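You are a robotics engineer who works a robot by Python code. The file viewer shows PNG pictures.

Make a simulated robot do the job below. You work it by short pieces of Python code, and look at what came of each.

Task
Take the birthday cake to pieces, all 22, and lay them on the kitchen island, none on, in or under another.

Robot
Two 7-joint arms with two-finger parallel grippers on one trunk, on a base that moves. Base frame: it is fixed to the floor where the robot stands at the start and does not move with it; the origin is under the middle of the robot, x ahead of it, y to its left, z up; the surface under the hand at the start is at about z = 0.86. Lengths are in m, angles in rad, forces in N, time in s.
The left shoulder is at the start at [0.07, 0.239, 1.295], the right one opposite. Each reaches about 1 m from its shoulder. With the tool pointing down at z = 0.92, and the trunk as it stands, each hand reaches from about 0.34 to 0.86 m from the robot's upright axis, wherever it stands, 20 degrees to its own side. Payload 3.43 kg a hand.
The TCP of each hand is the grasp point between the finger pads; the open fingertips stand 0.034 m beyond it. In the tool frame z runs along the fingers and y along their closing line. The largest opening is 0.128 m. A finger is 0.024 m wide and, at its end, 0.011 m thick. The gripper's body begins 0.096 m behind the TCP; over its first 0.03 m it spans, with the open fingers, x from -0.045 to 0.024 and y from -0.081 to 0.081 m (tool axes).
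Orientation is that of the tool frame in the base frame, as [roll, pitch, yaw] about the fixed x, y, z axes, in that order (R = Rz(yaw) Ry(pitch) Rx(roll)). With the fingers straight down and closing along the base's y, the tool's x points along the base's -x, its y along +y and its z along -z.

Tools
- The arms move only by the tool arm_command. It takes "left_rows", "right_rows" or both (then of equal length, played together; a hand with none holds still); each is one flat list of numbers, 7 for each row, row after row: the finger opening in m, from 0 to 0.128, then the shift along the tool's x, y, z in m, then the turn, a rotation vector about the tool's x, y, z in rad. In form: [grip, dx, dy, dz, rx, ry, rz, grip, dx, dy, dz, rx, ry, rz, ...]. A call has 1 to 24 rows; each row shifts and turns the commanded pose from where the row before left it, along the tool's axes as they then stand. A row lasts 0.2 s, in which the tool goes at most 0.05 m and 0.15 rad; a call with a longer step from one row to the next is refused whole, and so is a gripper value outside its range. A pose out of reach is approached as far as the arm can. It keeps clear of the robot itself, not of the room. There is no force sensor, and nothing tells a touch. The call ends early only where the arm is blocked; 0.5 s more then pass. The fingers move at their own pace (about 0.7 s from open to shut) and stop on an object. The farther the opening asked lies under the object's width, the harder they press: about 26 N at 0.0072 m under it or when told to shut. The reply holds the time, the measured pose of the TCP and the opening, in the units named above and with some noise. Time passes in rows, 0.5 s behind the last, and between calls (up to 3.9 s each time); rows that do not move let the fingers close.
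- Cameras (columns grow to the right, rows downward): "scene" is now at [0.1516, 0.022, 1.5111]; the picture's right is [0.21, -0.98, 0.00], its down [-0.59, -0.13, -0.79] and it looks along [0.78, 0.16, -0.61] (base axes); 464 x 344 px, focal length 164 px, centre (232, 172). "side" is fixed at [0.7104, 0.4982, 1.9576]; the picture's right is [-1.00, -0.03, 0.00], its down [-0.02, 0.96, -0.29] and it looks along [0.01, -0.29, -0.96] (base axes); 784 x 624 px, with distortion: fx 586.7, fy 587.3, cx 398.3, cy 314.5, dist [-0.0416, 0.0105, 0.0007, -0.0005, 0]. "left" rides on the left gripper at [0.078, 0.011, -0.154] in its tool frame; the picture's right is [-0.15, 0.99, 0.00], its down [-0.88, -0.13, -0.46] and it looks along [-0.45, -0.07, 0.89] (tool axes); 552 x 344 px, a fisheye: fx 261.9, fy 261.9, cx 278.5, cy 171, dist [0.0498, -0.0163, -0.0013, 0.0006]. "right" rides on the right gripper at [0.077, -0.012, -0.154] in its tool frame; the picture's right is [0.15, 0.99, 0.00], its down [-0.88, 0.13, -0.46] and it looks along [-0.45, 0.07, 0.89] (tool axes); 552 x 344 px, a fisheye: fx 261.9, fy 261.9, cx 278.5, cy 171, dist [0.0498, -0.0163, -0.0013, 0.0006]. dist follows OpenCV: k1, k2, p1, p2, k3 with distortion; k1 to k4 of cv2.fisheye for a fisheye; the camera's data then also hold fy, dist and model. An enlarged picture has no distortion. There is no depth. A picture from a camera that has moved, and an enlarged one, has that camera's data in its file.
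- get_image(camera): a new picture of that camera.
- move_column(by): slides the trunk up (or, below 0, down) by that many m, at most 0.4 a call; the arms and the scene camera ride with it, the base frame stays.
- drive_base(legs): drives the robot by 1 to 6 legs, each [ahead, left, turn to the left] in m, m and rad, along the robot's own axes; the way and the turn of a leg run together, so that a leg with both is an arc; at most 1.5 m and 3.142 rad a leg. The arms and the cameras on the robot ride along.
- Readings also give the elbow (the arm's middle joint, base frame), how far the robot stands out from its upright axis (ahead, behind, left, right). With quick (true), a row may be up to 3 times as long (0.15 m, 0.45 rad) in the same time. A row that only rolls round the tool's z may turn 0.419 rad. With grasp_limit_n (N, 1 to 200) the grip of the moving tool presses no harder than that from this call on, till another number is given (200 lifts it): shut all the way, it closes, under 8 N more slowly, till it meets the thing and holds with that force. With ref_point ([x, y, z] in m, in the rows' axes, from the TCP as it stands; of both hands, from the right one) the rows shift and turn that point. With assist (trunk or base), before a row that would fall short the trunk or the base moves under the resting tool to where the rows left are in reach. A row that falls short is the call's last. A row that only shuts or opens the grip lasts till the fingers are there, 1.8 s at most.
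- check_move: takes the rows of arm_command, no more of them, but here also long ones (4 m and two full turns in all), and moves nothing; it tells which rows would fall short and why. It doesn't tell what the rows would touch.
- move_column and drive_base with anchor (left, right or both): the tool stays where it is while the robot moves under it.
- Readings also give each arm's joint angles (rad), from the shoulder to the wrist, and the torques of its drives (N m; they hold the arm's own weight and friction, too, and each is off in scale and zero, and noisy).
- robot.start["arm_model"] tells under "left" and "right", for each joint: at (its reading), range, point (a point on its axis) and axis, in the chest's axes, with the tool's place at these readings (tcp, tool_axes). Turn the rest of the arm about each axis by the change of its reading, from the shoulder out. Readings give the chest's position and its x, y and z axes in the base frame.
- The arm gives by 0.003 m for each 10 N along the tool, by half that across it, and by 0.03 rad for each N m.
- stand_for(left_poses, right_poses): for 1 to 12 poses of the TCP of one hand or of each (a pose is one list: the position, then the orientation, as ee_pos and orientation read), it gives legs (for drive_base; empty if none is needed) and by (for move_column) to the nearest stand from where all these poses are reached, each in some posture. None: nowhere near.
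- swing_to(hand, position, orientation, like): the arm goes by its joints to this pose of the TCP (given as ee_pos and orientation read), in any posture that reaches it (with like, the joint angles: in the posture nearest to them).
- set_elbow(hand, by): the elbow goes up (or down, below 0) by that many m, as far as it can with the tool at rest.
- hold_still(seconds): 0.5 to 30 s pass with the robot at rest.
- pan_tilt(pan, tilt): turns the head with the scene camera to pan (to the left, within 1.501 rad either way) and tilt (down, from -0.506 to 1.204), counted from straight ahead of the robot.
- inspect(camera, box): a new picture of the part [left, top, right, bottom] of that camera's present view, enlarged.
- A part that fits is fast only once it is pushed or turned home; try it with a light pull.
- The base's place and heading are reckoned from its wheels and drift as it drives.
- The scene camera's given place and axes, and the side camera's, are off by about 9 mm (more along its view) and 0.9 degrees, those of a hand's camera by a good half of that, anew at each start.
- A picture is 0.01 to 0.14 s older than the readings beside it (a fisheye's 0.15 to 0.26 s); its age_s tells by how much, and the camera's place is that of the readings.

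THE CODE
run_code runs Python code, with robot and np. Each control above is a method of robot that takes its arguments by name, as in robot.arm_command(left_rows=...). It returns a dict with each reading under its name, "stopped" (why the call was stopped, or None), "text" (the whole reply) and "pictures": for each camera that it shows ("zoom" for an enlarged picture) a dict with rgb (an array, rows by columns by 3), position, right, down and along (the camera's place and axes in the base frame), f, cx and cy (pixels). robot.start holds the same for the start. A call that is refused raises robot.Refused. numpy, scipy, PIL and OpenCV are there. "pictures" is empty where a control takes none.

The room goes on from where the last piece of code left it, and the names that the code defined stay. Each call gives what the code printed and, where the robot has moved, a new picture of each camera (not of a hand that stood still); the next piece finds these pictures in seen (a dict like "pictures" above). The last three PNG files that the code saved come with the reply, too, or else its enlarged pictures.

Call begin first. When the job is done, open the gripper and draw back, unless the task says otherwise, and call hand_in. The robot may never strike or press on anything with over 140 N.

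Request:
begin()

```text
The code runs in /workdir/runs/start0.
time_s: 0.0
left_ee_pos: [0.559, 0.4107, 1.2603]
left_orientation: [-3.138, -0.002, -3.141]
left_grip_width: 0.1282
left_joint angles: [-0.51, 2.328, 0.52, 1.726, 2.196, -1.367, 0.478]
left_joint torques: [17.74, 11.49, 7.37, -5.91, -0.12, 0.23, 0.07]
left_elbow: [0.2441, 0.5416, 1.5469]
right_ee_pos: [0.7095, -0.0609, 1.195]
right_orientation: [-3.138, 0.001, -3.141]
right_grip_width: 0.1279
right_joint angles: [1.695, 0.243, -1.386, 1.187, -1.541, 1.812, -2.183]
right_joint torques: [33.42, -1.43, 9.44, -1.71, 0.11, 0.18, -0.17]
right_elbow: [0.4907, -0.3111, 1.3523]
trunk travel left (down, up): [-0.775, 0.165]
robot x, y, heading: [0.0003, 0.0003, 0.003]
stands out: [0.764, 0.299, 0.629, 0.39]
chest position: [0.0048, 0.0016, 1.2949]
chest axes: [[1.0, 0.0, -0.0043], [0.0, 1.0, -0.0013], [0.0043, 0.0013, 1.0]]
head pan, tilt: [0.208, 0.648]
at 0 s; pictures: scene, right, left, side
```

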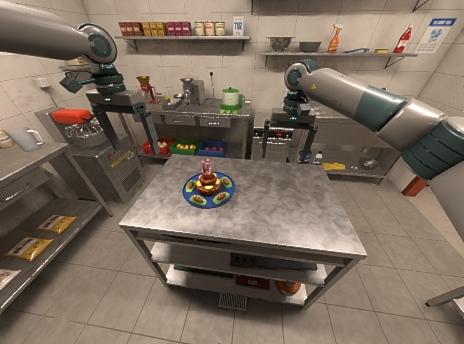

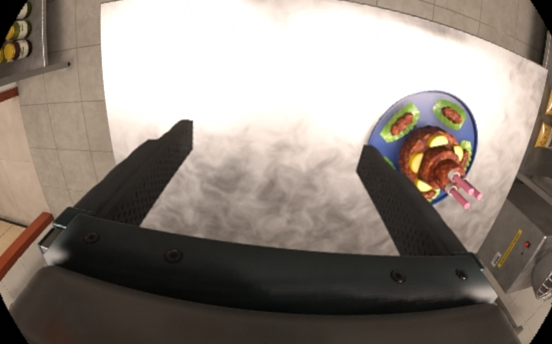

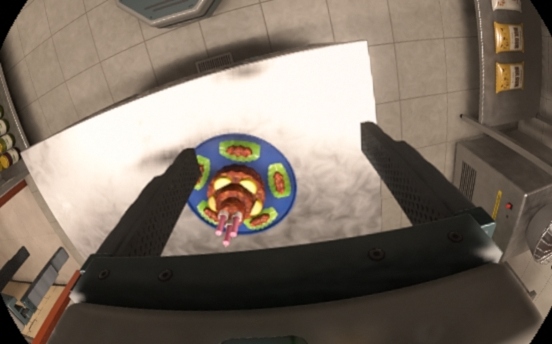

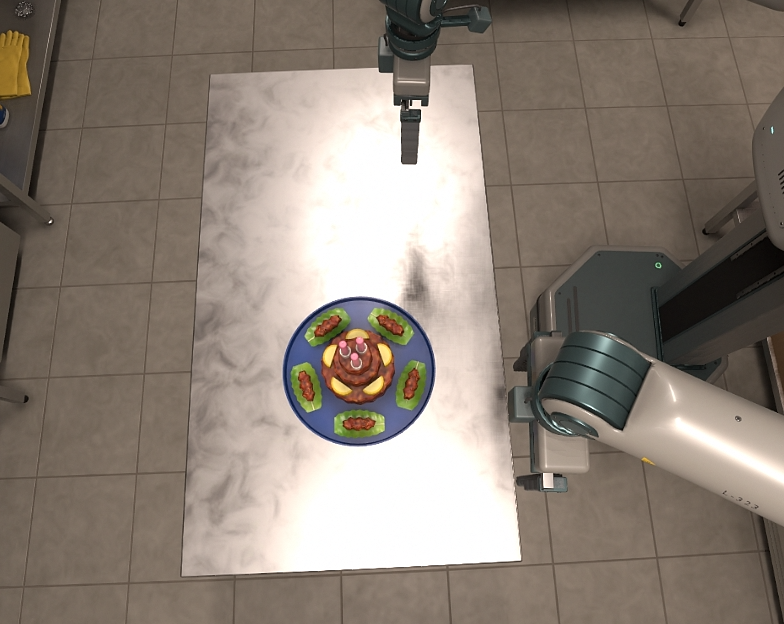

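```python
print(robot.start.keys())
print(robot.start['arm_model'])
r=robot.inspect(camera='side',box=[274,286,446,456])
print(r['text'])
z=r['pictures']['zoom']
print({k:v for k,v in z.items() if k!='rgb'}, z['rgb'].shape)
r=robot.inspect(camera='scene',box=[176,150,242,216])
print(r['text'])
r=robot.inspect(camera='left',box=[175,125,305,255])
print(r['text'])
for k,p in robot.start['pictures'].items(): print(k,{a:b for a,b in p.items() if a!='rgb'})
```

```text
dict_keys(['stopped', 'text', 'time_s', 'left_ee_pos', 'left_orientation', 'left_grip_width', 'left_joint angles', 'left_joint torques', 'left_elbow', 'right_ee_pos', 'right_orientation', 'right_grip_width', 'right_joint angles', 'right_joint torques', 'right_elbow', 'trunk travel left (down, up)', 'robot x, y, heading', 'stands out', 'chest position', 'chest axes', 'head pan, tilt', 'pictures', 'arm_model'])
{'left': {'at': [-0.51033, 2.32809, 0.52081, 1.72683, 2.1965, -1.36642, 0.47805], 'range': [[-1.15192, 2.96706], [-0.40143, 2.56563], [-2.56563, 2.56563], [0.03491, 2.51327], [-2.86234, 2.86234], [-2.00713, 2.00713], [-3.00197, 3.00197]], 'point': [[0.0644, 0.1616, 0.0009], [0.0644, 0.2378, 0.001], [0.1072, 0.3311, 0.0783], [0.2375, 0.5376, 0.2554], [0.3468, 0.5108, 0.253], [0.5461, 0.4077, 0.208], [0.5465, 0.4078, 0.153]], 'axis': [[0.0, -1.0, -0.0013], [0.8747, 0.0006, -0.4847], [-0.333, -0.7259, -0.6018], [0.1297, 0.5969, -0.7918], [-0.8709, 0.4503, 0.1969], [-0.4602, -0.8878, -0.005], [-0.0078, -0.0016, 1.0]], 'slides': [False, False, False, False, False, False, False], 'tcp': [0.548, 0.4081, -0.028], 'tool_axes': [[-1.0, 0.0001, -0.0078], [0.0001, 1.0, 0.0016], [0.0078, 0.0016, -1.0]]}, 'right': {'at': [1.69437, 0.24243, -1.38666, 1.187, -1.5406, 1.8113, -2.18253], 'range': [[-1.15192, 2.96706], [-0.40143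, 2.56563], [-2.56563, 2.56563], [0.03491, 2.51327], [-2.86234, 2.86234], [-2.00713, 2.00713], [-3.00197, 3.00197]], 'point': [[0.0644, -0.1649, 0.0004], [0.0644, -0.2411, 0.0003], [0.1881, -0.272, 0.0162], [0.4837, -0.3129, 0.0602], [0.5702, -0.2462, 0.0876], [0.6974, -0.0643, 0.1434], [0.6978, -0.0642, 0.0884]], 'axis': [[0.0, -1.0, -0.0013], [0.1276, 0.0013, -0.9918], [0.9628, -0.2402, 0.1236], [-0.1691, -0.179, 0.9692], [0.5558, 0.7948, 0.2437], [-0.8187, 0.5743, -0.0056], [0.0079, 0.0015, -1.0]], 'slides': [False, False, False, False, False, False, False], 'tcp': [0.6992, -0.0639, -0.0926], 'tool_axes': [[-1.0, -0.0001, -0.0079], [-0.0001, 1.0, 0.0015], [0.0079, 0.0015, -1.0]]}}
3.70 times; it has an f, cx and cy of its own
{'position': array([0.7104, 0.4982, 1.9576]), 'right': array([-0.9997, -0.026 ,  0.    ]), 'down': array([-0.0249,  0.9558, -0.293 ]), 'along': array([ 0.0076, -0.2929, -0.9561]), 'f': 2168.7, 'cx': 533.9, 'cy': 105.5, 'age_s': 0.11} (630, 784, 3)
5.21 times; it has an f, cx and cy of its own
3.96 times; it has an f, cx and cy of its own
scene {'position': array([0.1516, 0.022 , 1.5111]), 'right': array([ 2.070e-01, -9.783e-01,  3.000e-04]), 'down': array([-0.5937, -0.1259, -0.7948]), 'along': array([ 0.7776,  0.1643, -0.6069]), 'f': 163.7, 'cx': 232.0, 'cy': 172.0, 'age_s': 0.02}
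right {'position': array([ 0.632 , -0.0723,  1.348 ]), 'right': array([-1.465e-01,  9.892e-01, -3.000e-04]), 'down': array([0.8811, 0.1307, 0.4545]), 'along': array([ 0.4497,  0.0663, -0.8908]), 'f': 261.9, 'cx': 278.5, 'cy': 171.0, 'fy': 261.9, 'dist': array([ 0.0498, -0.0163, -0.0013,  0.0006]), 'model': 'fisheye', 'age_s': 0.177}
left {'position': array([0.4812, 0.4224, 1.4139]), 'right': array([ 1.461e-01,  9.893e-01, -9.000e-04]), 'down': array([ 0.8804, -0.1296,  0.4561]), 'along': array([ 0.4511, -0.0675, -0.8899]), 'f': 261.9, 'cx': 278.5, 'cy': 171.0, 'fy': 261.9, 'dist': array([ 0.0498, -0.0163, -0.0013,  0.0006]), 'model': 'fisheye', 'age_s': 0.214}
side {'position': array([0.7104, 0.4982, 1.9576]), 'right': array([-0.9997, -0.026 ,  0.    ]), 'down': array([-0.0249,  0.9558, -0.293 ]), 'along': array([ 0.0076, -0.2929, -0.9561]), 'f': 586.7, 'cx': 398.3, 'cy': 314.5, 'fy': 587.3, 'dist': array([-0.0416,  0.0105,  0.0007, -0.0005,  0.    ]), 'model': 'radial', 'age_s': 0.11}
at 0 s; pictures: 002_zoom.png, 003_zoom.png, 004_zoom.png
```

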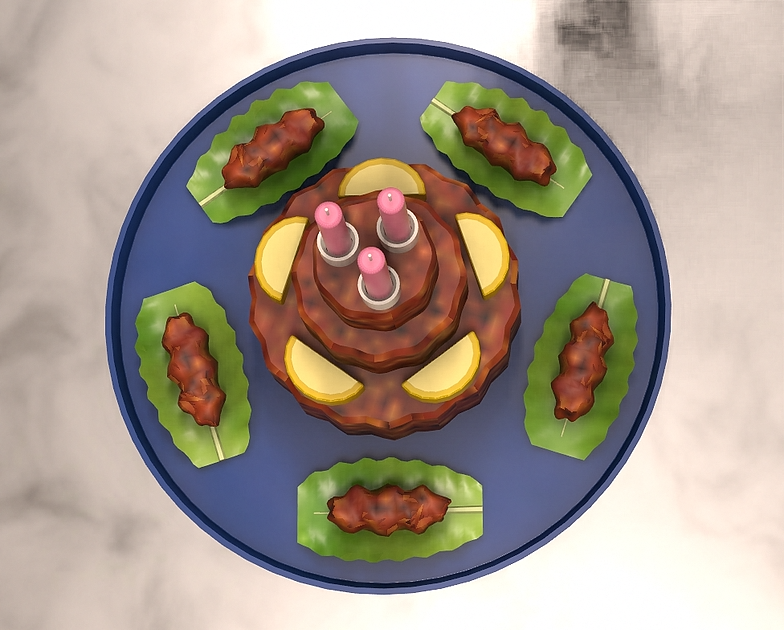

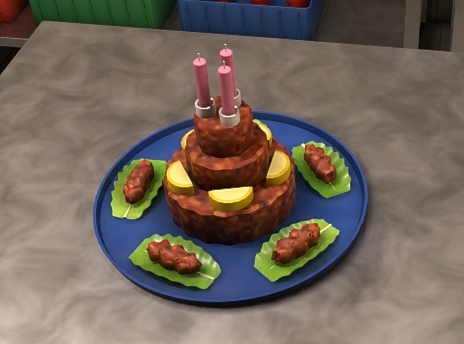

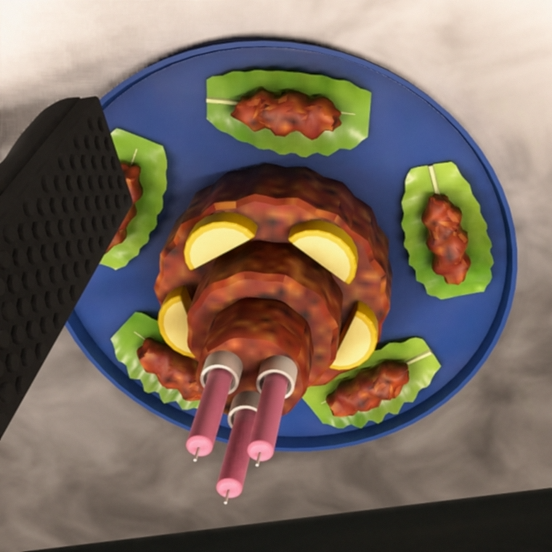

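```python
import cv2
from scipy.spatial.transform import Rotation as Rot
from scipy.optimize import least_squares
from PIL import Image, ImageDraw
np.set_printoptions(precision=4,suppress=True,linewidth=160)
def camray(p,uv):
    uv=np.array(uv,float).reshape(-1,1,2)
    K=np.array([[p['f'],0,p['cx']],[0,p.get('fy',p['f']),p['cy']],[0,0,1.]])
    m=p.get('model')
    if m=='fisheye': n=cv2.fisheye.undistortPoints(uv,K,np.array(p['dist'],float))
    elif m=='radial': n=cv2.undistortPoints(uv,K,np.array(p['dist'],float))
    else: n=cv2.undistortPoints(uv,K,np.zeros(5))
    n=n.reshape(-1,2)
    d=np.c_[n,np.ones(len(n))]
    return d/np.linalg.norm(d,axis=1,keepdims=True)
def Rc(p): 
    M=np.array([p['right'],p['down'],p['along']],float).T
    u,s,vt=np.linalg.svd(M); return u@vt
def ray(p,uv): return camray(p,uv)@Rc(p).T
def onz(p,uv,z):
    d=ray(p,uv); o=np.array(p['position'])
    return o+d*((z-o[2])/d[:,2])[:,None]
def proj(p,X):
    X=np.array(X,float).reshape(-1,3); c=(X-p['position'])@Rc(p)
    K=np.array([[p['f'],0,p['cx']],[0,p.get('fy',p['f']),p['cy']],[0,0,1.]])
    m=p.get('model')
    if m=='fisheye': u,_=cv2.fisheye.projectPoints(c.reshape(-1,1,3),np.zeros(3),np.zeros(3),K,np.array(p['dist'],float))
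    else: u,_=cv2.projectPoints(c.reshape(-1,1,3),np.zeros(3),np.zeros(3),K,np.array(p['dist'],float) if m=='radial' else np.zeros(5))
    return u.reshape(-1,2)
def tri(obs):
    A=np.zeros((3,3));b=np.zeros(3);L=[]
    for p,uv in obs:
        d=ray(p,uv)[0];M=np.eye(3)-np.outer(d,d);A+=M;b+=M@p['position'];L.append((M,p['position']))
    X=np.linalg.solve(A,b)
    return X,[round(float(np.linalg.norm(M@(X-o))),4) for M,o in L]
S=robot.start['pictures']
print(onz(S['side'],[[211,74],[472,65],[521,560],[181,576],[359,370],[283,370],[436,370]],0.86))
print(onz(S['scene'],[[119,224],[368,256],[172,155],[327,165]],0.86))
print(onz(S['left'],[[367,41],[22,148]],0.86))
print(onz(S['right'],[[101,2],[547,68]],0.86))
print(r['pictures'].keys(), {k:v for k,v in r['pictures']['zoom'].items() if k!='rgb'})
import os; print(os.listdir('.'))
```

```text
[[ 1.158  -0.3965  0.86  ]
 [ 0.567  -0.4347  0.86  ]
 [ 0.493   0.6043  0.86  ]
 [ 1.0846  0.6469  0.86  ]
 [ 0.791   0.2742  0.86  ]
 [ 0.9358  0.278   0.86  ]
 [ 0.6446  0.2704  0.86  ]]
[[ 0.4895  0.6277  0.86  ]
 [ 0.5655 -0.4357  0.86  ]
 [ 1.0993  0.6874  0.86  ]
 [ 1.2011 -0.4305  0.86  ]]
[[ 0.4897  0.6057  0.86  ]
 [ 0.5604 -0.4203  0.86  ]]
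[[ 0.5588 -0.4381  0.86  ]
 [ 0.4834  0.6027  0.86  ]]
dict_keys(['zoom']) {'position': array([0.4812, 0.4224, 1.4139]), 'right': array([ 0.1461,  0.9893, -0.0009]), 'down': array([ 0.8804, -0.1296,  0.4561]), 'along': array([ 0.4511, -0.0675, -0.8899]), 'f': 1036.1, 'cx': 443.2, 'cy': 192.3, 'age_s': 0.214}
['now.json', '.link', '.new', '.mark', '.shown', 'printed.txt', 'pics']
at 0 s; pictures: none, as the robot has not moved
```

```python
r=robot.drive_base(legs=[[0.11,0.15,0.0]])
print(r['text'])
```

```text
time_s: 2.0
left_ee_pos: [0.669, 0.5628, 1.2585]
left_orientation: [-3.137, -0.003, 3.14]
left_grip_width: 0.1282
left_joint angles: [-0.511, 2.327, 0.52, 1.726, 2.197, -1.367, 0.476]
left_joint torques: [18.52, 12.29, 7.68, -5.57, -0.03, 0.19, 0.1]
left_elbow: [0.3519, 0.6934, 1.5478]
right_ee_pos: [0.8178, 0.0907, 1.1949]
right_orientation: [-3.139, -0.006, 3.141]
right_grip_width: 0.1279
right_joint angles: [1.695, 0.241, -1.388, 1.185, -1.539, 1.813, -2.183]
right_joint torques: [33.99, 0.6, 9.59, -1.5, 0.12, 0.31, -0.15]
right_elbow: [0.596, -0.157, 1.3516]
trunk travel left (down, up): [-0.775, 0.165]
robot x, y, heading: [0.1097, 0.1509, -0.004]
stands out: [0.766, 0.299, 0.631, 0.387]
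chest position: [0.1154, 0.1535, 1.2933]
chest axes: [[1.0, -0.0018, -0.0054], [0.0017, 1.0, -0.0027], [0.0054, 0.0027, 1.0]]
head pan, tilt: [0.209, 0.648]
at 2 s; pictures: scene, right, left, side
```

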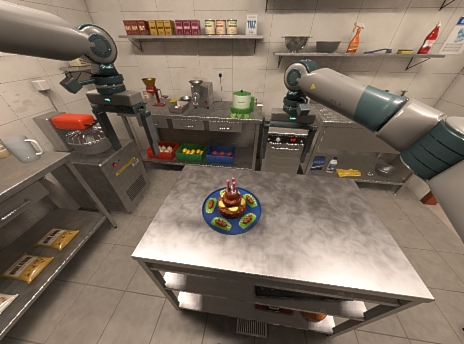

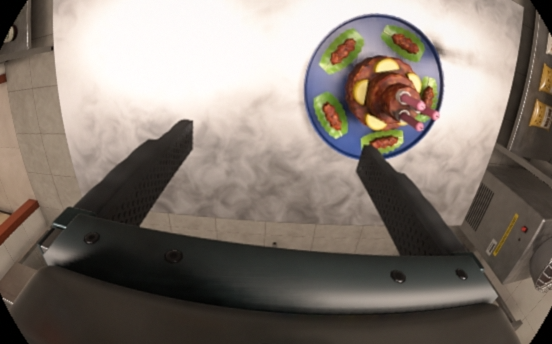

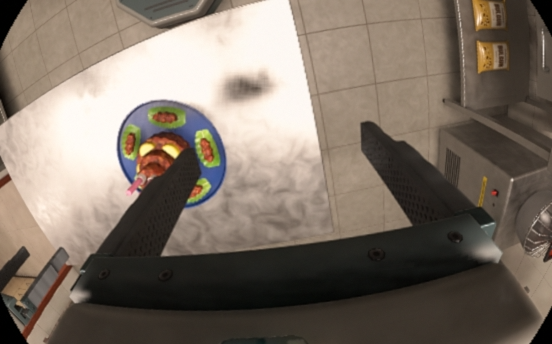

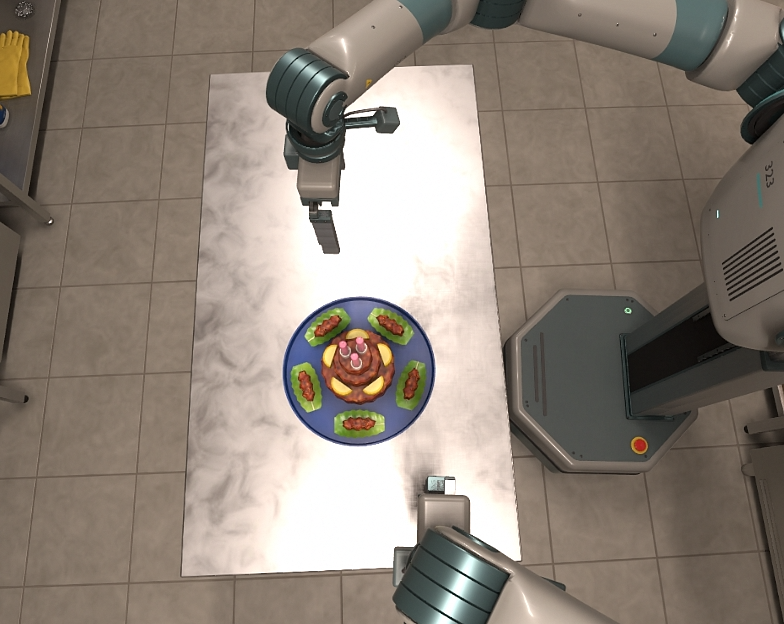

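```python
ST={}
def upd(r):
    for k,v in r.items():
        if k not in('pictures','text'): ST[k]=v
    return r
upd(r)
R0=np.diag([-1.,1,-1])
def Rz(a): return Rot.from_euler('z',a,degrees=True).as_matrix()
def Ry(a): return Rot.from_euler('y',a,degrees=True).as_matrix()
def Rx(a): return Rot.from_euler('x',a,degrees=True).as_matrix()
def RD(yaw=0,tilt=0,roll=0):
    # tilt>0: fingers point away from the camera side (ahead for yaw 0)
    return Rz(yaw)@Ry(-tilt)@Rx(roll)@R0
def pose(h): return np.array(ST[h+'_ee_pos']),Rot.from_euler('xyz',ST[h+'_orientation']).as_matrix()
GR={'left':0.128,'right':0.128}
def mkrows(p,R,wps,g0,step=0.04,rstep=0.13):
    rows=[]
    for w in wps:
        p1=np.array(w[0],float) if w[0] is not None else p
        R1=w[1] if len(w)>1 and w[1] is not None else R
        g=w[2] if len(w)>2 and w[2] is not None else g0
        st=w[3] if len(w)>3 else step
        rv=Rot.from_matrix(R.T@R1).as_rotvec()
        n=int(max(1,np.ceil(np.linalg.norm(p1-p)/st),np.ceil(np.linalg.norm(rv)/rstep)))
        dR=Rot.from_rotvec(rv/n).as_matrix(); dp=(p1-p)/n
        for i in range(n):
            rows.append([g,*(R.T@dp),*(rv/n)]); R=R@dR
        p=p1;R=R1;g0=g
    return rows,g0
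def run(h,rows,**kw):
    for i in range(0,len(rows),24):
        r=upd(robot.arm_command(**{h+'_rows':[float(x) for q in rows[i:i+24] for x in q]},**kw))
        if r['stopped']: 
            print('STOPPED',r['stopped']); raise RuntimeError(r['text'])
    return r
def path(h,wps,step=0.04,rstep=0.13,**kw):
    p,R=pose(h)
    rows,g=mkrows(p,R,wps,GR[h],step,rstep); GR[h]=g
    return run(h,rows,**kw)
def mv(h,p=None,R=None,g=None,step=0.04,**kw): return path(h,[(p,R,g)],step,**kw)
def chk(h,wps):
    p,R=pose(h); rows,g=mkrows(p,R,wps,GR[h],10,1.5)
    return robot.check_move(**{h+'_rows':[float(x) for q in rows for x in q]})['text']
def show(h):
    p,R=pose(h); e=Rot.from_matrix(R@R0.T).as_euler('ZYX',degrees=True)
    print(h,p,'yaw,tilt,roll',np.round(e*[1,-1,1],1),'w',ST[h+'_grip_width'],'q',ST[h+'_joint angles'],'elb',ST[h+'_elbow'])
print(chk('right',[([0.72,0.27,1.17],RD(0)),([0.72,0.2,1.15],RD(45)),([0.78,0.15,1.15],RD(90))]))
r=mv('right',[0.76,0.25,1.17],RD(0)); print(r['text']); print(r['pictures'].keys())
r=robot.get_image(camera='right'); print(r.keys(), r['text'])
```

```text
right hand would fall short: row 3 (row 3: joint 7 at its end (1 is at the shoulder); short by 0.045 m and 0.454 rad; another posture of the arm reaches the last pose; with assist the robot looks for a place from which the rows are in reach)
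time_s: 3.6
left_ee_pos: [0.6676, 0.5604, 1.2596]
left_orientation: [-3.138, -0.002, 3.14]
left_grip_width: 0.1282
left_joint angles: [-0.513, 2.328, 0.52, 1.731, 2.196, -1.361, 0.482]
left_joint torques: [17.36, 12.46, 7.67, -5.8, -0.03, 0.3, 0.1]
left_elbow: [0.3532, 0.6906, 1.5497]
right_ee_pos: [0.7592, 0.2477, 1.1694]
right_orientation: [-3.141, 0.0, 3.138]
right_grip_width: 0.1279
right_joint angles: [1.698, -0.014, -1.456, 1.173, -1.503, 1.721, -1.943]
right_joint torques: [31.56, -0.76, 9.57, -2.33, 0.0, 0.2, -0.12]
right_elbow: [0.6027, -0.0488, 1.3541]
right joints allow a turn about the tool's z of: [5.411, -1.047]
trunk travel left (down, up): [-0.775, 0.165]
robot x, y, heading: [0.1096, 0.1508, -0.004]
stands out: [0.701, 0.299, 0.631, 0.299]
chest position: [0.1135, 0.1525, 1.2954]
chest axes: [[1.0, -0.0022, -0.0041], [0.0022, 1.0, -0.0023], [0.0041, 0.0023, 1.0]]
head pan, tilt: [0.209, 0.648]
dict_keys([])
dict_keys(['stopped', 'text', 'taken', 'pictures']) taken
at 4 s; pictures: scene, right, side
```

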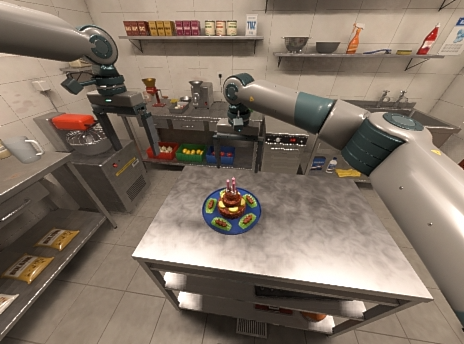

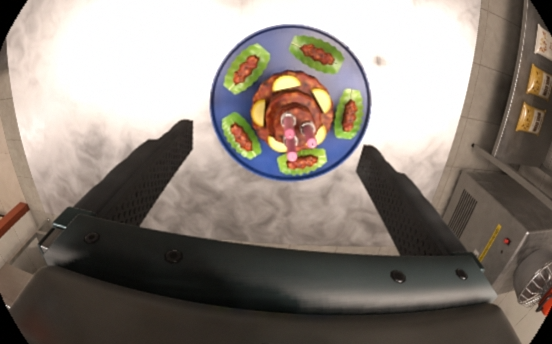

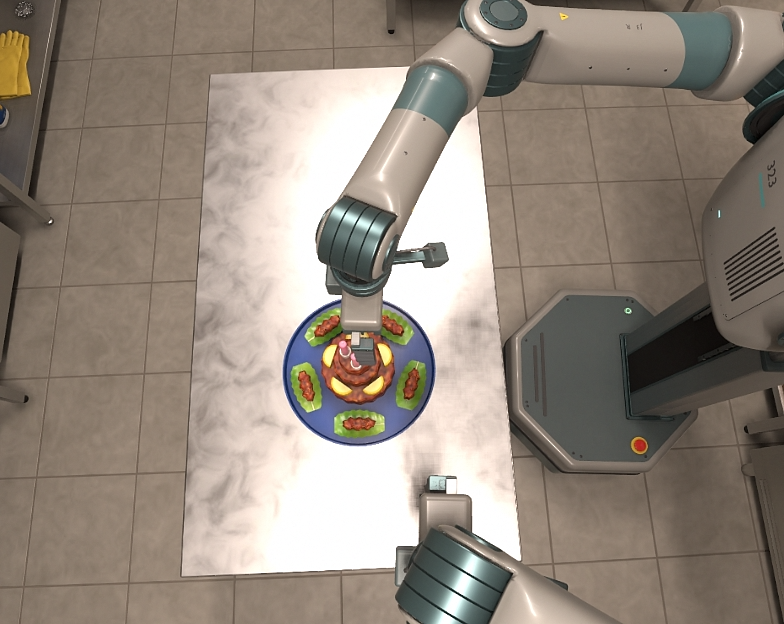

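```python
CAKE=np.array([0.79,0.272,0.92])
def look(h,X,rad,save=None):
    p=robot.get_image(camera=h)['pictures'][h]
    X=np.array(X,float); d=np.linalg.norm(X-p['position'])
    uv=proj(p,X)[0]; s=rad/d*p['f']
    H,W=p['rgb'].shape[:2]
    box=[int(max(0,uv[0]-s)),int(max(0,uv[1]-s)),int(min(W,uv[0]+s)),int(min(H,uv[1]+s))]
    z=robot.inspect(camera=h,box=box)['pictures']['zoom']
    z=dict(z); z['cam']=h
    if h in('left','right'): z['tcp']=pose(h)
    if save: Image.fromarray(z['rgb']).save(save)
    return z
VR=[]
for p,R in [([0.76,0.25,1.17],RD(0)),([0.77,0.22,1.15],RD(45)),([0.70,0.2,1.15],RD(15)),([0.76,0.30,1.15],RD(-45)),([0.79,0.29,1.16],RD(-90)),([0.80,0.28,1.15],RD(-135)),([0.80,0.25,1.15],RD(-180)),([0.79,0.23,1.15],RD(-225))]:
    mv('right',p,R); upd(robot.hold_still(seconds=0.5)); show('right')
    VR.append(look('right',CAKE,0.16)); print(VR[-1]['rgb'].shape,VR[-1]['f'])
def montage(ims,name,cols=4,size=400):
    rows=(len(ims)+cols-1)//cols
    M=Image.new('RGB',(cols*size,rows*size))
    for i,a in enumerate(ims):
        im=Image.fromarray(a); s=size/max(im.size); im=im.resize((int(im.size[0]*s),int(im.size[1]*s)),Image.LANCZOS); M.paste(im,((i%cols)*size,(i//cols)*size))
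    M.save(name)
montage([v['rgb'] for v in VR],'m.png')
```

```text
right [0.7597 0.25   1.1722] yaw,tilt,roll [-0.1  0.1  0.3] w 0.1279 q [1.7, -0.014, -1.452, 1.173, -1.501, 1.719, -1.941] elb [0.6025, -0.0528, 1.3565]
(552, 552, 3) 623.3
right [0.7703 0.2208 1.149 ] yaw,tilt,roll [45.3 -0.  -0.4] w 0.1279 q [1.663, 0.044, -1.461, 1.213, -1.532, 1.71, -2.758] elb [0.6034, -0.0769, 1.3384]
(552, 552, 3) 606.3
right [0.7011 0.1977 1.1496] yaw,tilt,roll [14.9 -0.3 -0. ] w 0.1279 q [1.662, 0.157, -1.449, 1.539, -1.484, 1.709, -2.011] elb [0.6048, -0.1244, 1.3393]
(552, 552, 3) 668.9
right [0.7592 0.3019 1.1511] yaw,tilt,roll [-44.9   0.3   0.1] w 0.1279 q [1.691, -0.143, -1.492, 1.03, -1.508, 1.681, -1.182] elb [0.593, 0.006, 1.348]
(552, 552, 3) 595.3
right [0.79   0.2901 1.16  ] yaw,tilt,roll [-90.2  -0.   -0.3] w 0.1279 q [1.709, -0.168, -1.506, 0.874, -1.491, 1.688, -0.518] elb [0.589, 0.0146, 1.3574]
(552, 552, 3) 583.9
right [0.7989 0.2794 1.15  ] yaw,tilt,roll [-134.7   -0.3    0.3] w 0.1279 q [1.703, -0.148, -1.531, 0.881, -1.489, 1.662, 0.244] elb [0.5926, 0.0072, 1.35]
(552, 552, 3) 562.0
right [0.8013 0.2492 1.151 ] yaw,tilt,roll [180.    0.1  -0.1] w 0.1279 q [1.709, -0.073, -1.546, 0.965, -1.464, 1.658, 1.044] elb [0.5959, -0.0252, 1.3545]
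(552, 552, 3) 555.2
right [0.7895 0.2314 1.1498] yaw,tilt,roll [134.9   0.2   0.3] w 0.1279 q [1.721, -0.009, -1.569, 1.082, -1.44, 1.642, 1.88] elb [0.6023, -0.0555, 1.36]
(552, 552, 3) 567.5
at 22 s; pictures: scene, right, side, m.png
```

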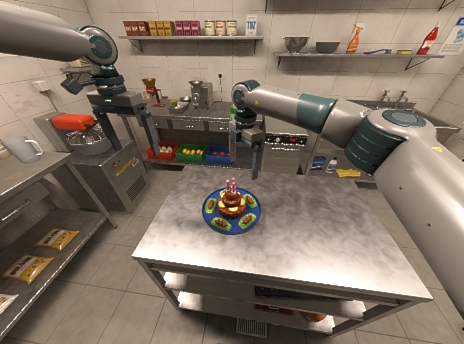

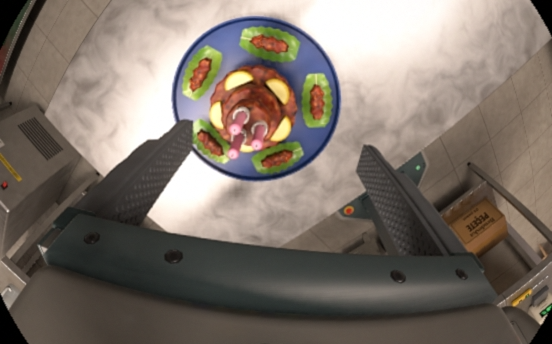

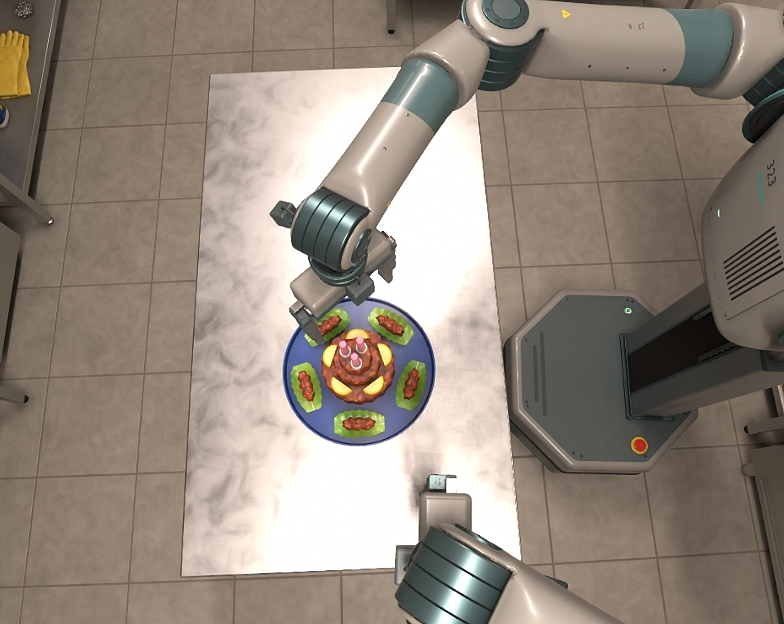

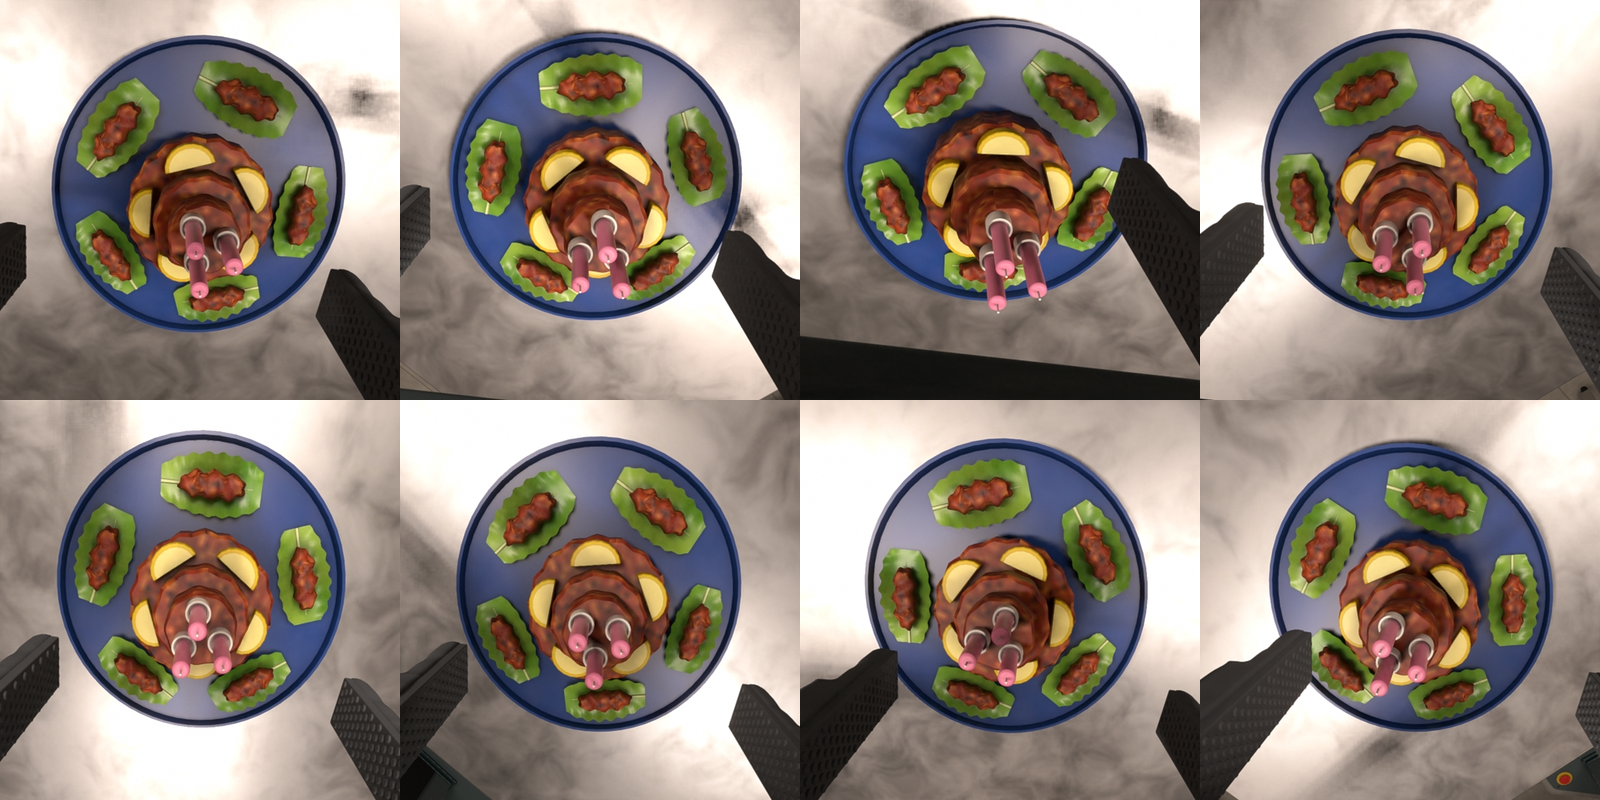

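```python
def settle(n=4):
    P={'left':[],'right':[]};Q={'left':[],'right':[]}
    for i in range(n):
        upd(robot.hold_still(seconds=0.5))
        for h in P:
            p,R=pose(h);P[h].append(p);Q[h].append(R)
    for h in P:
        ST[h+'_ee_pos']=list(np.mean(P[h],0)); ST[h+'_orientation']=list(Rot.from_matrix(np.array(Q[h])).mean().as_euler('xyz'))
    return P
mv('right',[0.75,0.1,1.15],RD(-135))
mv('right',[0.76,0.10,1.12],RD(-90))
print(chk('right',[([0.77,0.10,1.06],RD(-90,-50)),([0.77,0.07,1.0],RD(-90,-75))]))
mv('right',[0.77,0.10,1.06],RD(-90,-50)); P=settle(8); print(np.std(P['right'],0),np.std(P['left'],0)); show('right')
VR.append(look('right',CAKE+[0,0,0.02],0.16,'a.png'))
```

```text
every row is in reach
[0. 0. 0.] [0. 0. 0.]
right [0.7712 0.0994 1.0601] yaw,tilt,roll [-90.  -50.   -0.1] w 0.1279 q [1.178, 0.613, -1.155, 1.557, -1.288, 1.093, -0.829] elb [0.522, -0.3117, 1.1719]
at 33 s; pictures: scene, right, side, a.png
```

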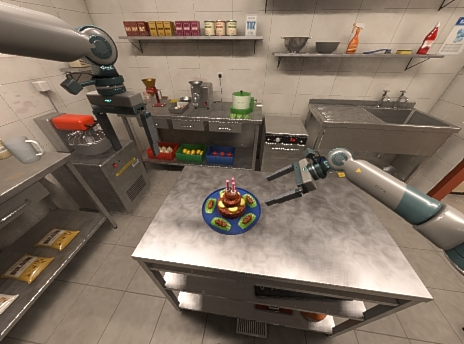

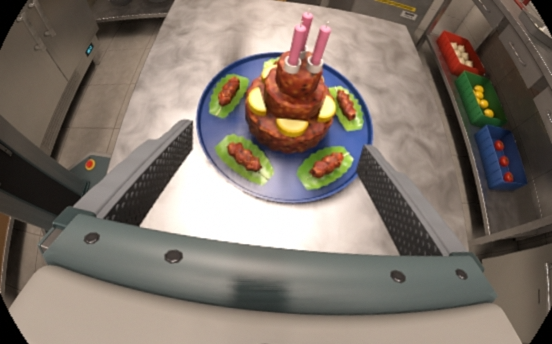

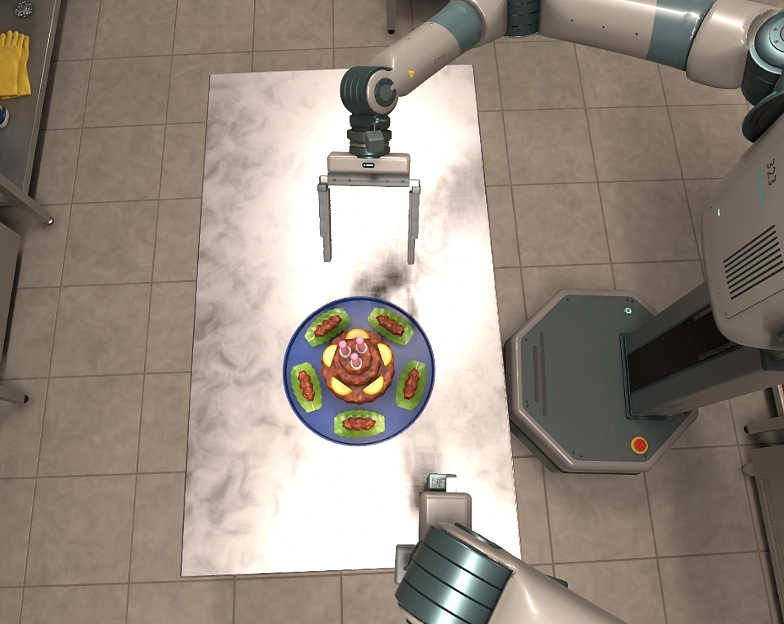

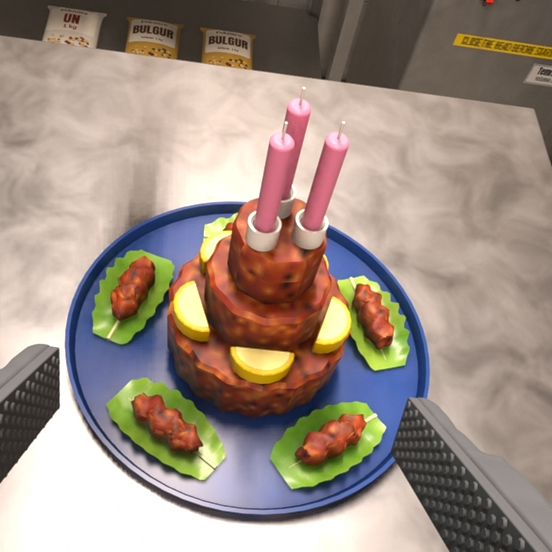

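```python
CMD={h:pose(h) for h in('left','right')}
RES={'left':[],'right':[]}
def logres(h):
    p,R=pose(h);pc,Rc_=CMD[h]
    RES[h].append(np.r_[p-pc,Rot.from_matrix(R@Rc_.T).as_rotvec()])
def path(h,wps,step=0.04,rstep=0.13,**kw):
    p,R=CMD[h]
    rows,g=mkrows(p,R,wps,GR[h],step,rstep); GR[h]=g
    for w in wps:
        if w[0] is not None: p=np.array(w[0],float)
        if len(w)>1 and w[1] is not None: R=w[1]
    try: r=run(h,rows,**kw)
    except RuntimeError:
        CMD[h]=pose(h); raise
    CMD[h]=(p,R); logres(h)
    return r
_look=look
def look(h,X,rad,save=None):
    z=_look(h,X,rad,save)
    if h in CMD: z['cmd']=CMD[h]
    return z
mv('right',[0.78,0.09,0.99],RD(-90,-80)); upd(robot.hold_still(seconds=0.5)); show('right')
VR.append(look('right',CAKE+[0,0,0.03],0.14,'a.png'))
mv('right',[0.74,0.02,1.08],RD(-90,-40))
mv('right',[0.70,-0.15,1.15],RD(0))
VL=[]
mv('left',[0.7,0.45,1.2],RD(0))
for p,R in [([0.76,0.28,1.16],RD(0)),([0.77,0.26,1.15],RD(45)),([0.79,0.25,1.15],RD(90)),([0.70,0.3,1.15],RD(5)),([0.76,0.30,1.15],RD(-45)),([0.79,0.30,1.16],RD(-90)),([0.80,0.28,1.15],RD(-135))]:
    mv('left',p,R); upd(robot.hold_still(seconds=0.5)); show('left')
    VL.append(look('left',CAKE,0.16))
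montage([v['rgb'] for v in VL],'m.png')
print(np.array(RES['right'])*1000);print(np.array(RES['left'])*1000)
```

```text
right [0.7796 0.0902 0.9891] yaw,tilt,roll [-91.6 -80.4  -1.9] w 0.1279 q [0.803, 0.52, -0.857, 1.271, -0.894, 1.086, -1.454] elb [0.4689, -0.2797, 1.0459]
left [0.7375 0.335  1.1729] yaw,tilt,roll [-0.1 -0.1 -0.1] w 0.1282 q [-1.147, 2.553, 1.243, 1.66, 1.913, -1.461, 0.997] elb [0.5267, 0.6017, 1.4389]
left [0.7391 0.3318 1.172 ] yaw,tilt,roll [ 6.1  0.2 -0.5] w 0.1282 q [-1.143, 2.553, 1.25, 1.66, 1.913, -1.461, 1.108] elb [0.5248, 0.6036, 1.4366]
left [0.7388 0.3322 1.1723] yaw,tilt,roll [12.9  0.1 -0.2] w 0.1282 q [-1.15, 2.557, 1.255, 1.658, 1.909, -1.464, 1.225] elb [0.5265, 0.6004, 1.4326]
left [0.7672 0.4307 1.1707] yaw,tilt,roll [-72.    0.6   0.3] w 0.1282 q [-1.066, 2.456, 1.075, 1.553, 1.958, -1.415, -0.51] elb [0.4912, 0.6383, 1.4451]
left [0.7799 0.3729 1.1714] yaw,tilt,roll [-122.2   -0.1    0.6] w 0.1282 q [-1.141, 2.552, 1.19, 1.508, 1.927, -1.456, -1.297] elb [0.5212, 0.6016, 1.4351]
left [0.7805 0.3676 1.1731] yaw,tilt,roll [-128.5   -0.     0.5] w 0.1282 q [-1.145, 2.557, 1.199, 1.504, 1.927, -1.463, -1.403] elb [0.5255, 0.5978, 1.4296]
left [0.7779 0.3629 1.1722] yaw,tilt,roll [-141.7   -0.3    1.1] w 0.1282 q [-1.155, 2.552, 1.216, 1.525, 1.913, -1.457, -1.609] elb [0.5236, 0.6024, 1.4274]
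[[-0.4    -0.2    -0.9     6.8202  5.6206  3.3057]
 [ 1.1     1.2    -0.5     4.8634 -3.5178 -5.757 ]
 [ 1.      0.4    -1.1     0.5836  7.0008  2.5906]]
[[   -2.6       -1.2        0.6       -3.5911     2.0029    -1.5891]
 [  -22.7       54.9       13.        -1.5911     2.0013    -1.5911]
 [  -31.        71.8       22.4       -3.8132    -5.225   -674.8116]
 [  -51.2       82.3       22.2       -1.574     -3.7061 -1346.2038]
 [   67.1      130.7       20.8       -2.7354   -11.1413 -1345.8277]
 [   19.8       72.8       21.3        2.3439   -11.2488 -1348.1862]
 [   -9.4       67.6       13.1       -3.227     -9.228   -672.7911]
 [  -22.1       82.7       22.3       -9.9064   -16.8516  -116.4502]]
at 56 s; pictures: scene, right, left, side, a.png, m.png
```

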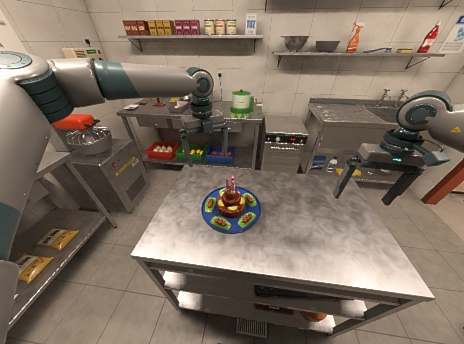

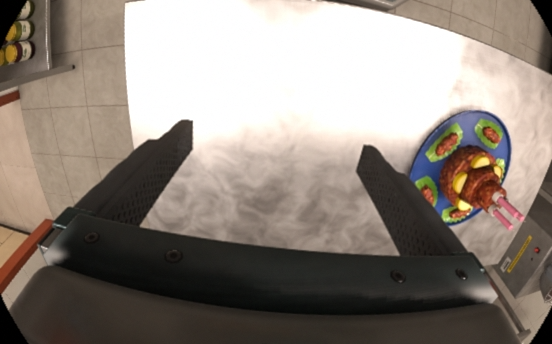

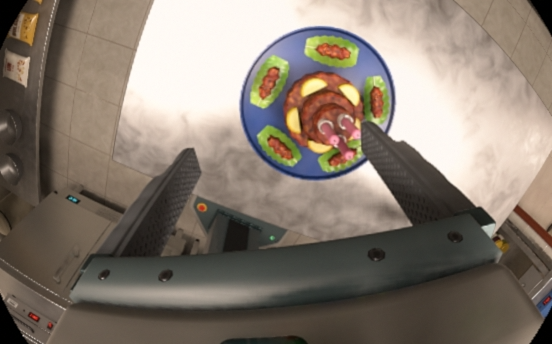

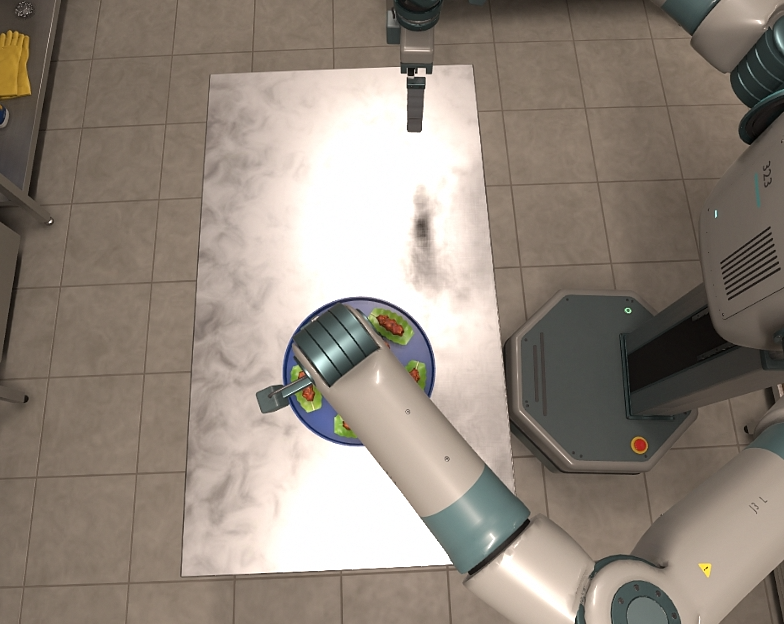

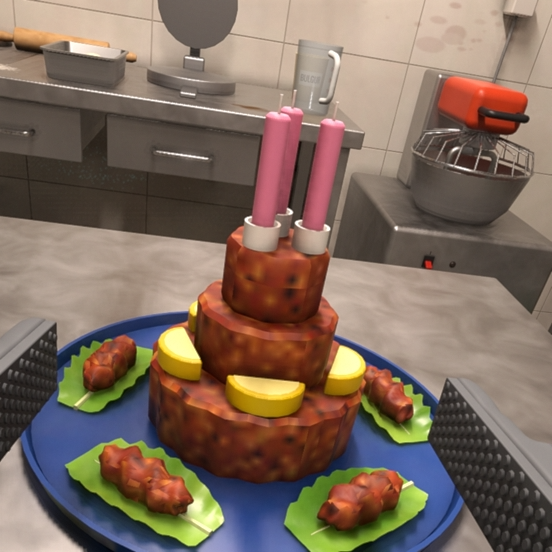

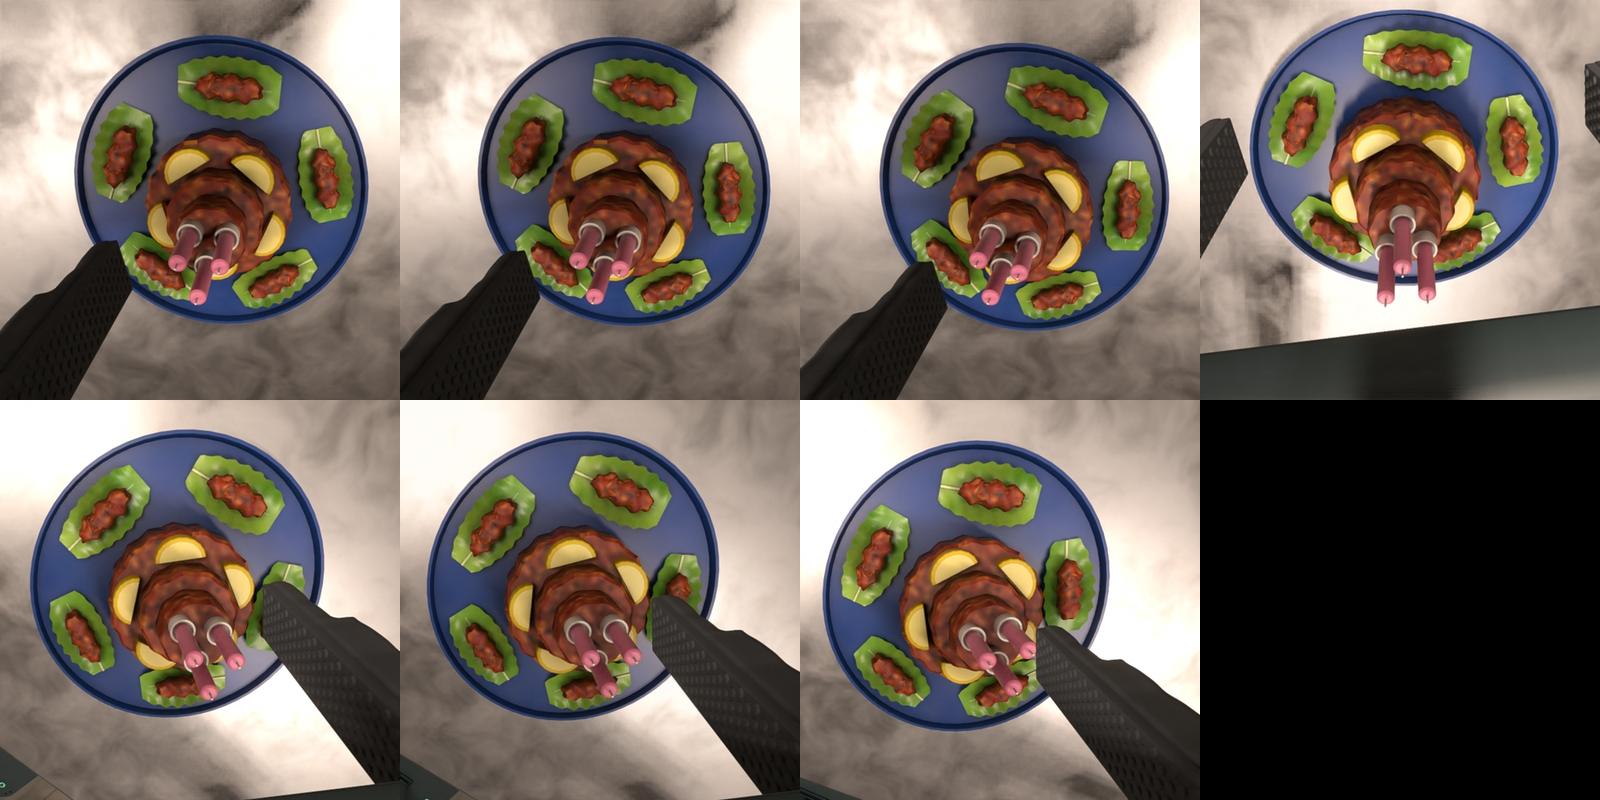

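```python
def flat(rows): return [float(x) for q in rows for x in q]
def run(h,rows,tol=0.008,**kw):
    for i in range(0,len(rows),24):
        rr=rows[i:i+24]
        t=robot.check_move(**{h+'_rows':flat(rr)})['text']
        if 'every row is in reach' not in t: raise RuntimeError('PRECHECK '+t)
        r=upd(robot.arm_command(**{h+'_rows':flat(rr)},**kw))
        p,R=CMD[h]
        for q in rr:
            p=p+R@np.array(q[1:4]); R=R@Rot.from_rotvec(q[4:7]).as_matrix()
        CMD[h]=(p,R); GR[h]=rr[-1][0]; logres(h); e=RES[h][-1]
        if r['stopped'] or np.linalg.norm(e[:3])>tol or np.linalg.norm(e[3:])>0.05:
            RES[h].pop(); CMD[h]=pose(h)
            raise RuntimeError('DEVIATION %s stopped=%s\n%s'%(e,r['stopped'],r['text']))
    return r
def path(h,wps,step=0.04,rstep=0.13,**kw):
    p,R=CMD[h]
    rows,g=mkrows(p,R,wps,GR[h],step,rstep)
    return run(h,rows,**kw)
def chk(h,wps):
    p,R=CMD[h]; rows,g=mkrows(p,R,wps,GR[h],10,1.5)
    return robot.check_move(**{h+'_rows':flat(rows)})['text']
def swing(h,p,R,like=None):
    kw={} if like is None else {'like':[float(x) for x in like]}
    r=upd(robot.swing_to(hand=h,position=[float(x) for x in p],orientation=[float(x) for x in Rot.from_matrix(R).as_euler('xyz')],**kw))
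    CMD[h]=(np.array(p,float),R); RES[h]=[]; logres(h); print(r['stopped'],RES[h][-1]); return r
CMD['left']=pose('left'); RES['left']=[]
mv('left',[0.72,0.5,1.24],RD(-70))
mv('left',[0.66,0.65,1.28],RD(0)); show('left')
r=swing('left',[0.66,0.65,1.28],RD(0),like=[1.695,0.6,1.386,1.5,1.541,1.812,1.8]); print(r['text'])
```

```text
left [0.659  0.6498 1.2794] yaw,tilt,roll [ 0.5 -0.1 -0.2] w 0.1282 q [-0.576, 2.112, 0.724, 1.593, 2.023, -1.628, 0.382] elb [0.3262, 0.7485, 1.4834]
Traceback (most recent call last):
  File "code8", line 31, in <module>
    r=swing('left',[0.66,0.65,1.28],RD(0),like=[1.695,0.6,1.386,1.5,1.541,1.812,1.8]); print(r['text'])
  File "code8", line 26, in swing
    r=upd(robot.swing_to(hand=h,position=[float(x) for x in p],orientation=[float(x) for x in Rot.from_matrix(R).as_euler('xyz')],**kw))
          ~~~~~~~~~~~~~~^^^^^^^^^^^^^^^^^^^^^^^^^^^^^^^^^^^^^^^^^^^^^^^^^^^^^^^^^^^^^^^^^^^^^^^^^^^^^^^^^^^^^^^^^^^^^^^^^^^^^^^^^^^^^^^
Refused: it found no way there; nothing moved
at 62 s; pictures: scene, left, side
```

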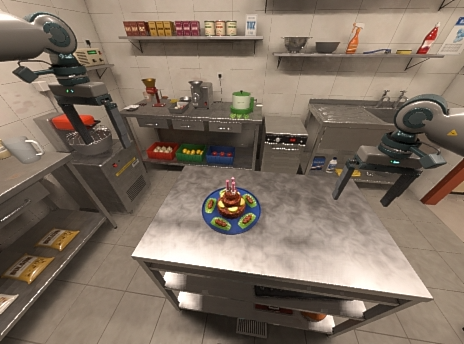

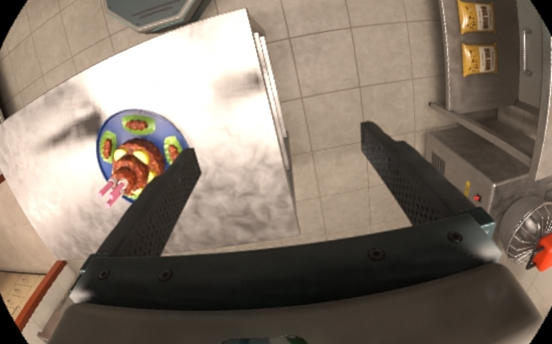

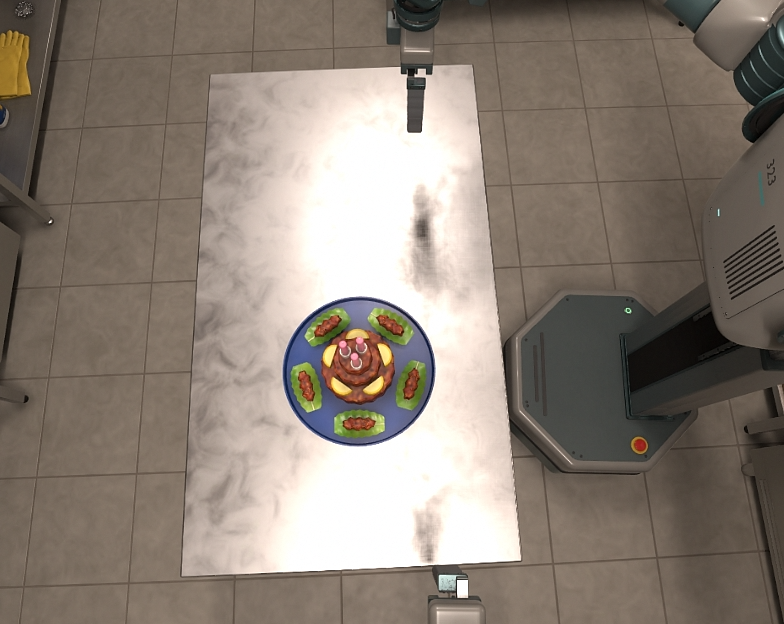

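```python
AM=robot.start['arm_model']
def fk(h,q,world=True,pts=False):
    m=AM[h];T=np.eye(4);P=[]
    for i in range(7):
        a=np.array(m['axis'][i]);a=a/np.linalg.norm(a);p=np.array(m['point'][i])
        P.append((T@np.r_[p,1])[:3])
        R=Rot.from_rotvec(a*(q[i]-m['at'][i])).as_matrix();E=np.eye(4);E[:3,:3]=R;E[:3,3]=p-R@p;T=T@E
    p=(T@np.r_[m['tcp'],1])[:3];R=T[:3,:3]@np.array(m['tool_axes']).T
    if world:
        C=np.array(ST['chest axes']).T;c=np.array(ST['chest position']);p=C@p+c;R=C@R;P=[C@x+c for x in P]
    return (p,R,np.array(P)) if pts else (p,R)
for h in('left','right'): print(fk(h,ST[h+'_joint angles'])[0],pose(h)[0])
def ik(h,p,R,q0):
    rg=np.array(AM[h]['range'])
    def f(q):
        a,b=fk(h,q);return np.r_[(a-p)*10,Rot.from_matrix(b@R.T).as_rotvec(),0.01*(q-q0)]
    s=least_squares(f,np.clip(q0,rg[:,0]+.01,rg[:,1]-.01),bounds=(rg[:,0],rg[:,1]));return s.x,np.linalg.norm(s.fun[:6])
print(ST['right_joint angles'])
for q0 in ([1.7,0.6,1.4,1.5,1.5,-1.8,1.8],[1.7,0.6,1.4,1.5,1.5,-1.8,-1],[1.0,1.2,-1.0,1.5,1.5,-1.8,0],[1.7,0.6,-1.4,1.5,1.5,-1.8,0]):
    q,e=ik('left',np.array([0.66,0.65,1.28]),RD(0),np.array(q0));print(q,e,fk('left',q,pts=True)[2][3])
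```

```text
[0.6531 0.6493 1.2827] [0.659  0.6498 1.2794]
[ 0.6962 -0.1511  1.1526] [ 0.7008 -0.149   1.149 ]
[1.599, 0.869, -1.36, 1.801, -1.494, 1.792, -2.203]
[ 1.8947  1.135  -1.4244  1.5738  1.7222 -2.0071  0.4852] 0.0007621011697420653 [0.3768 0.7628 1.3691]
[ 1.8948  1.135  -1.4246  1.5737  1.7223 -2.0071  0.4848] 0.0007103030417855377 [0.3768 0.7628 1.3691]
[ 1.8955  1.1348 -1.4256  1.5735  1.7225 -2.0071  0.4849] 0.0002608757144734367 [0.3769 0.7627 1.3692]
[ 1.8959  1.1347 -1.4262  1.5734  1.7227 -2.0071  0.4848] 5.902588123685697e-05 [0.3769 0.7627 1.3693]
at 62 s; pictures: none, as the robot has not moved
```

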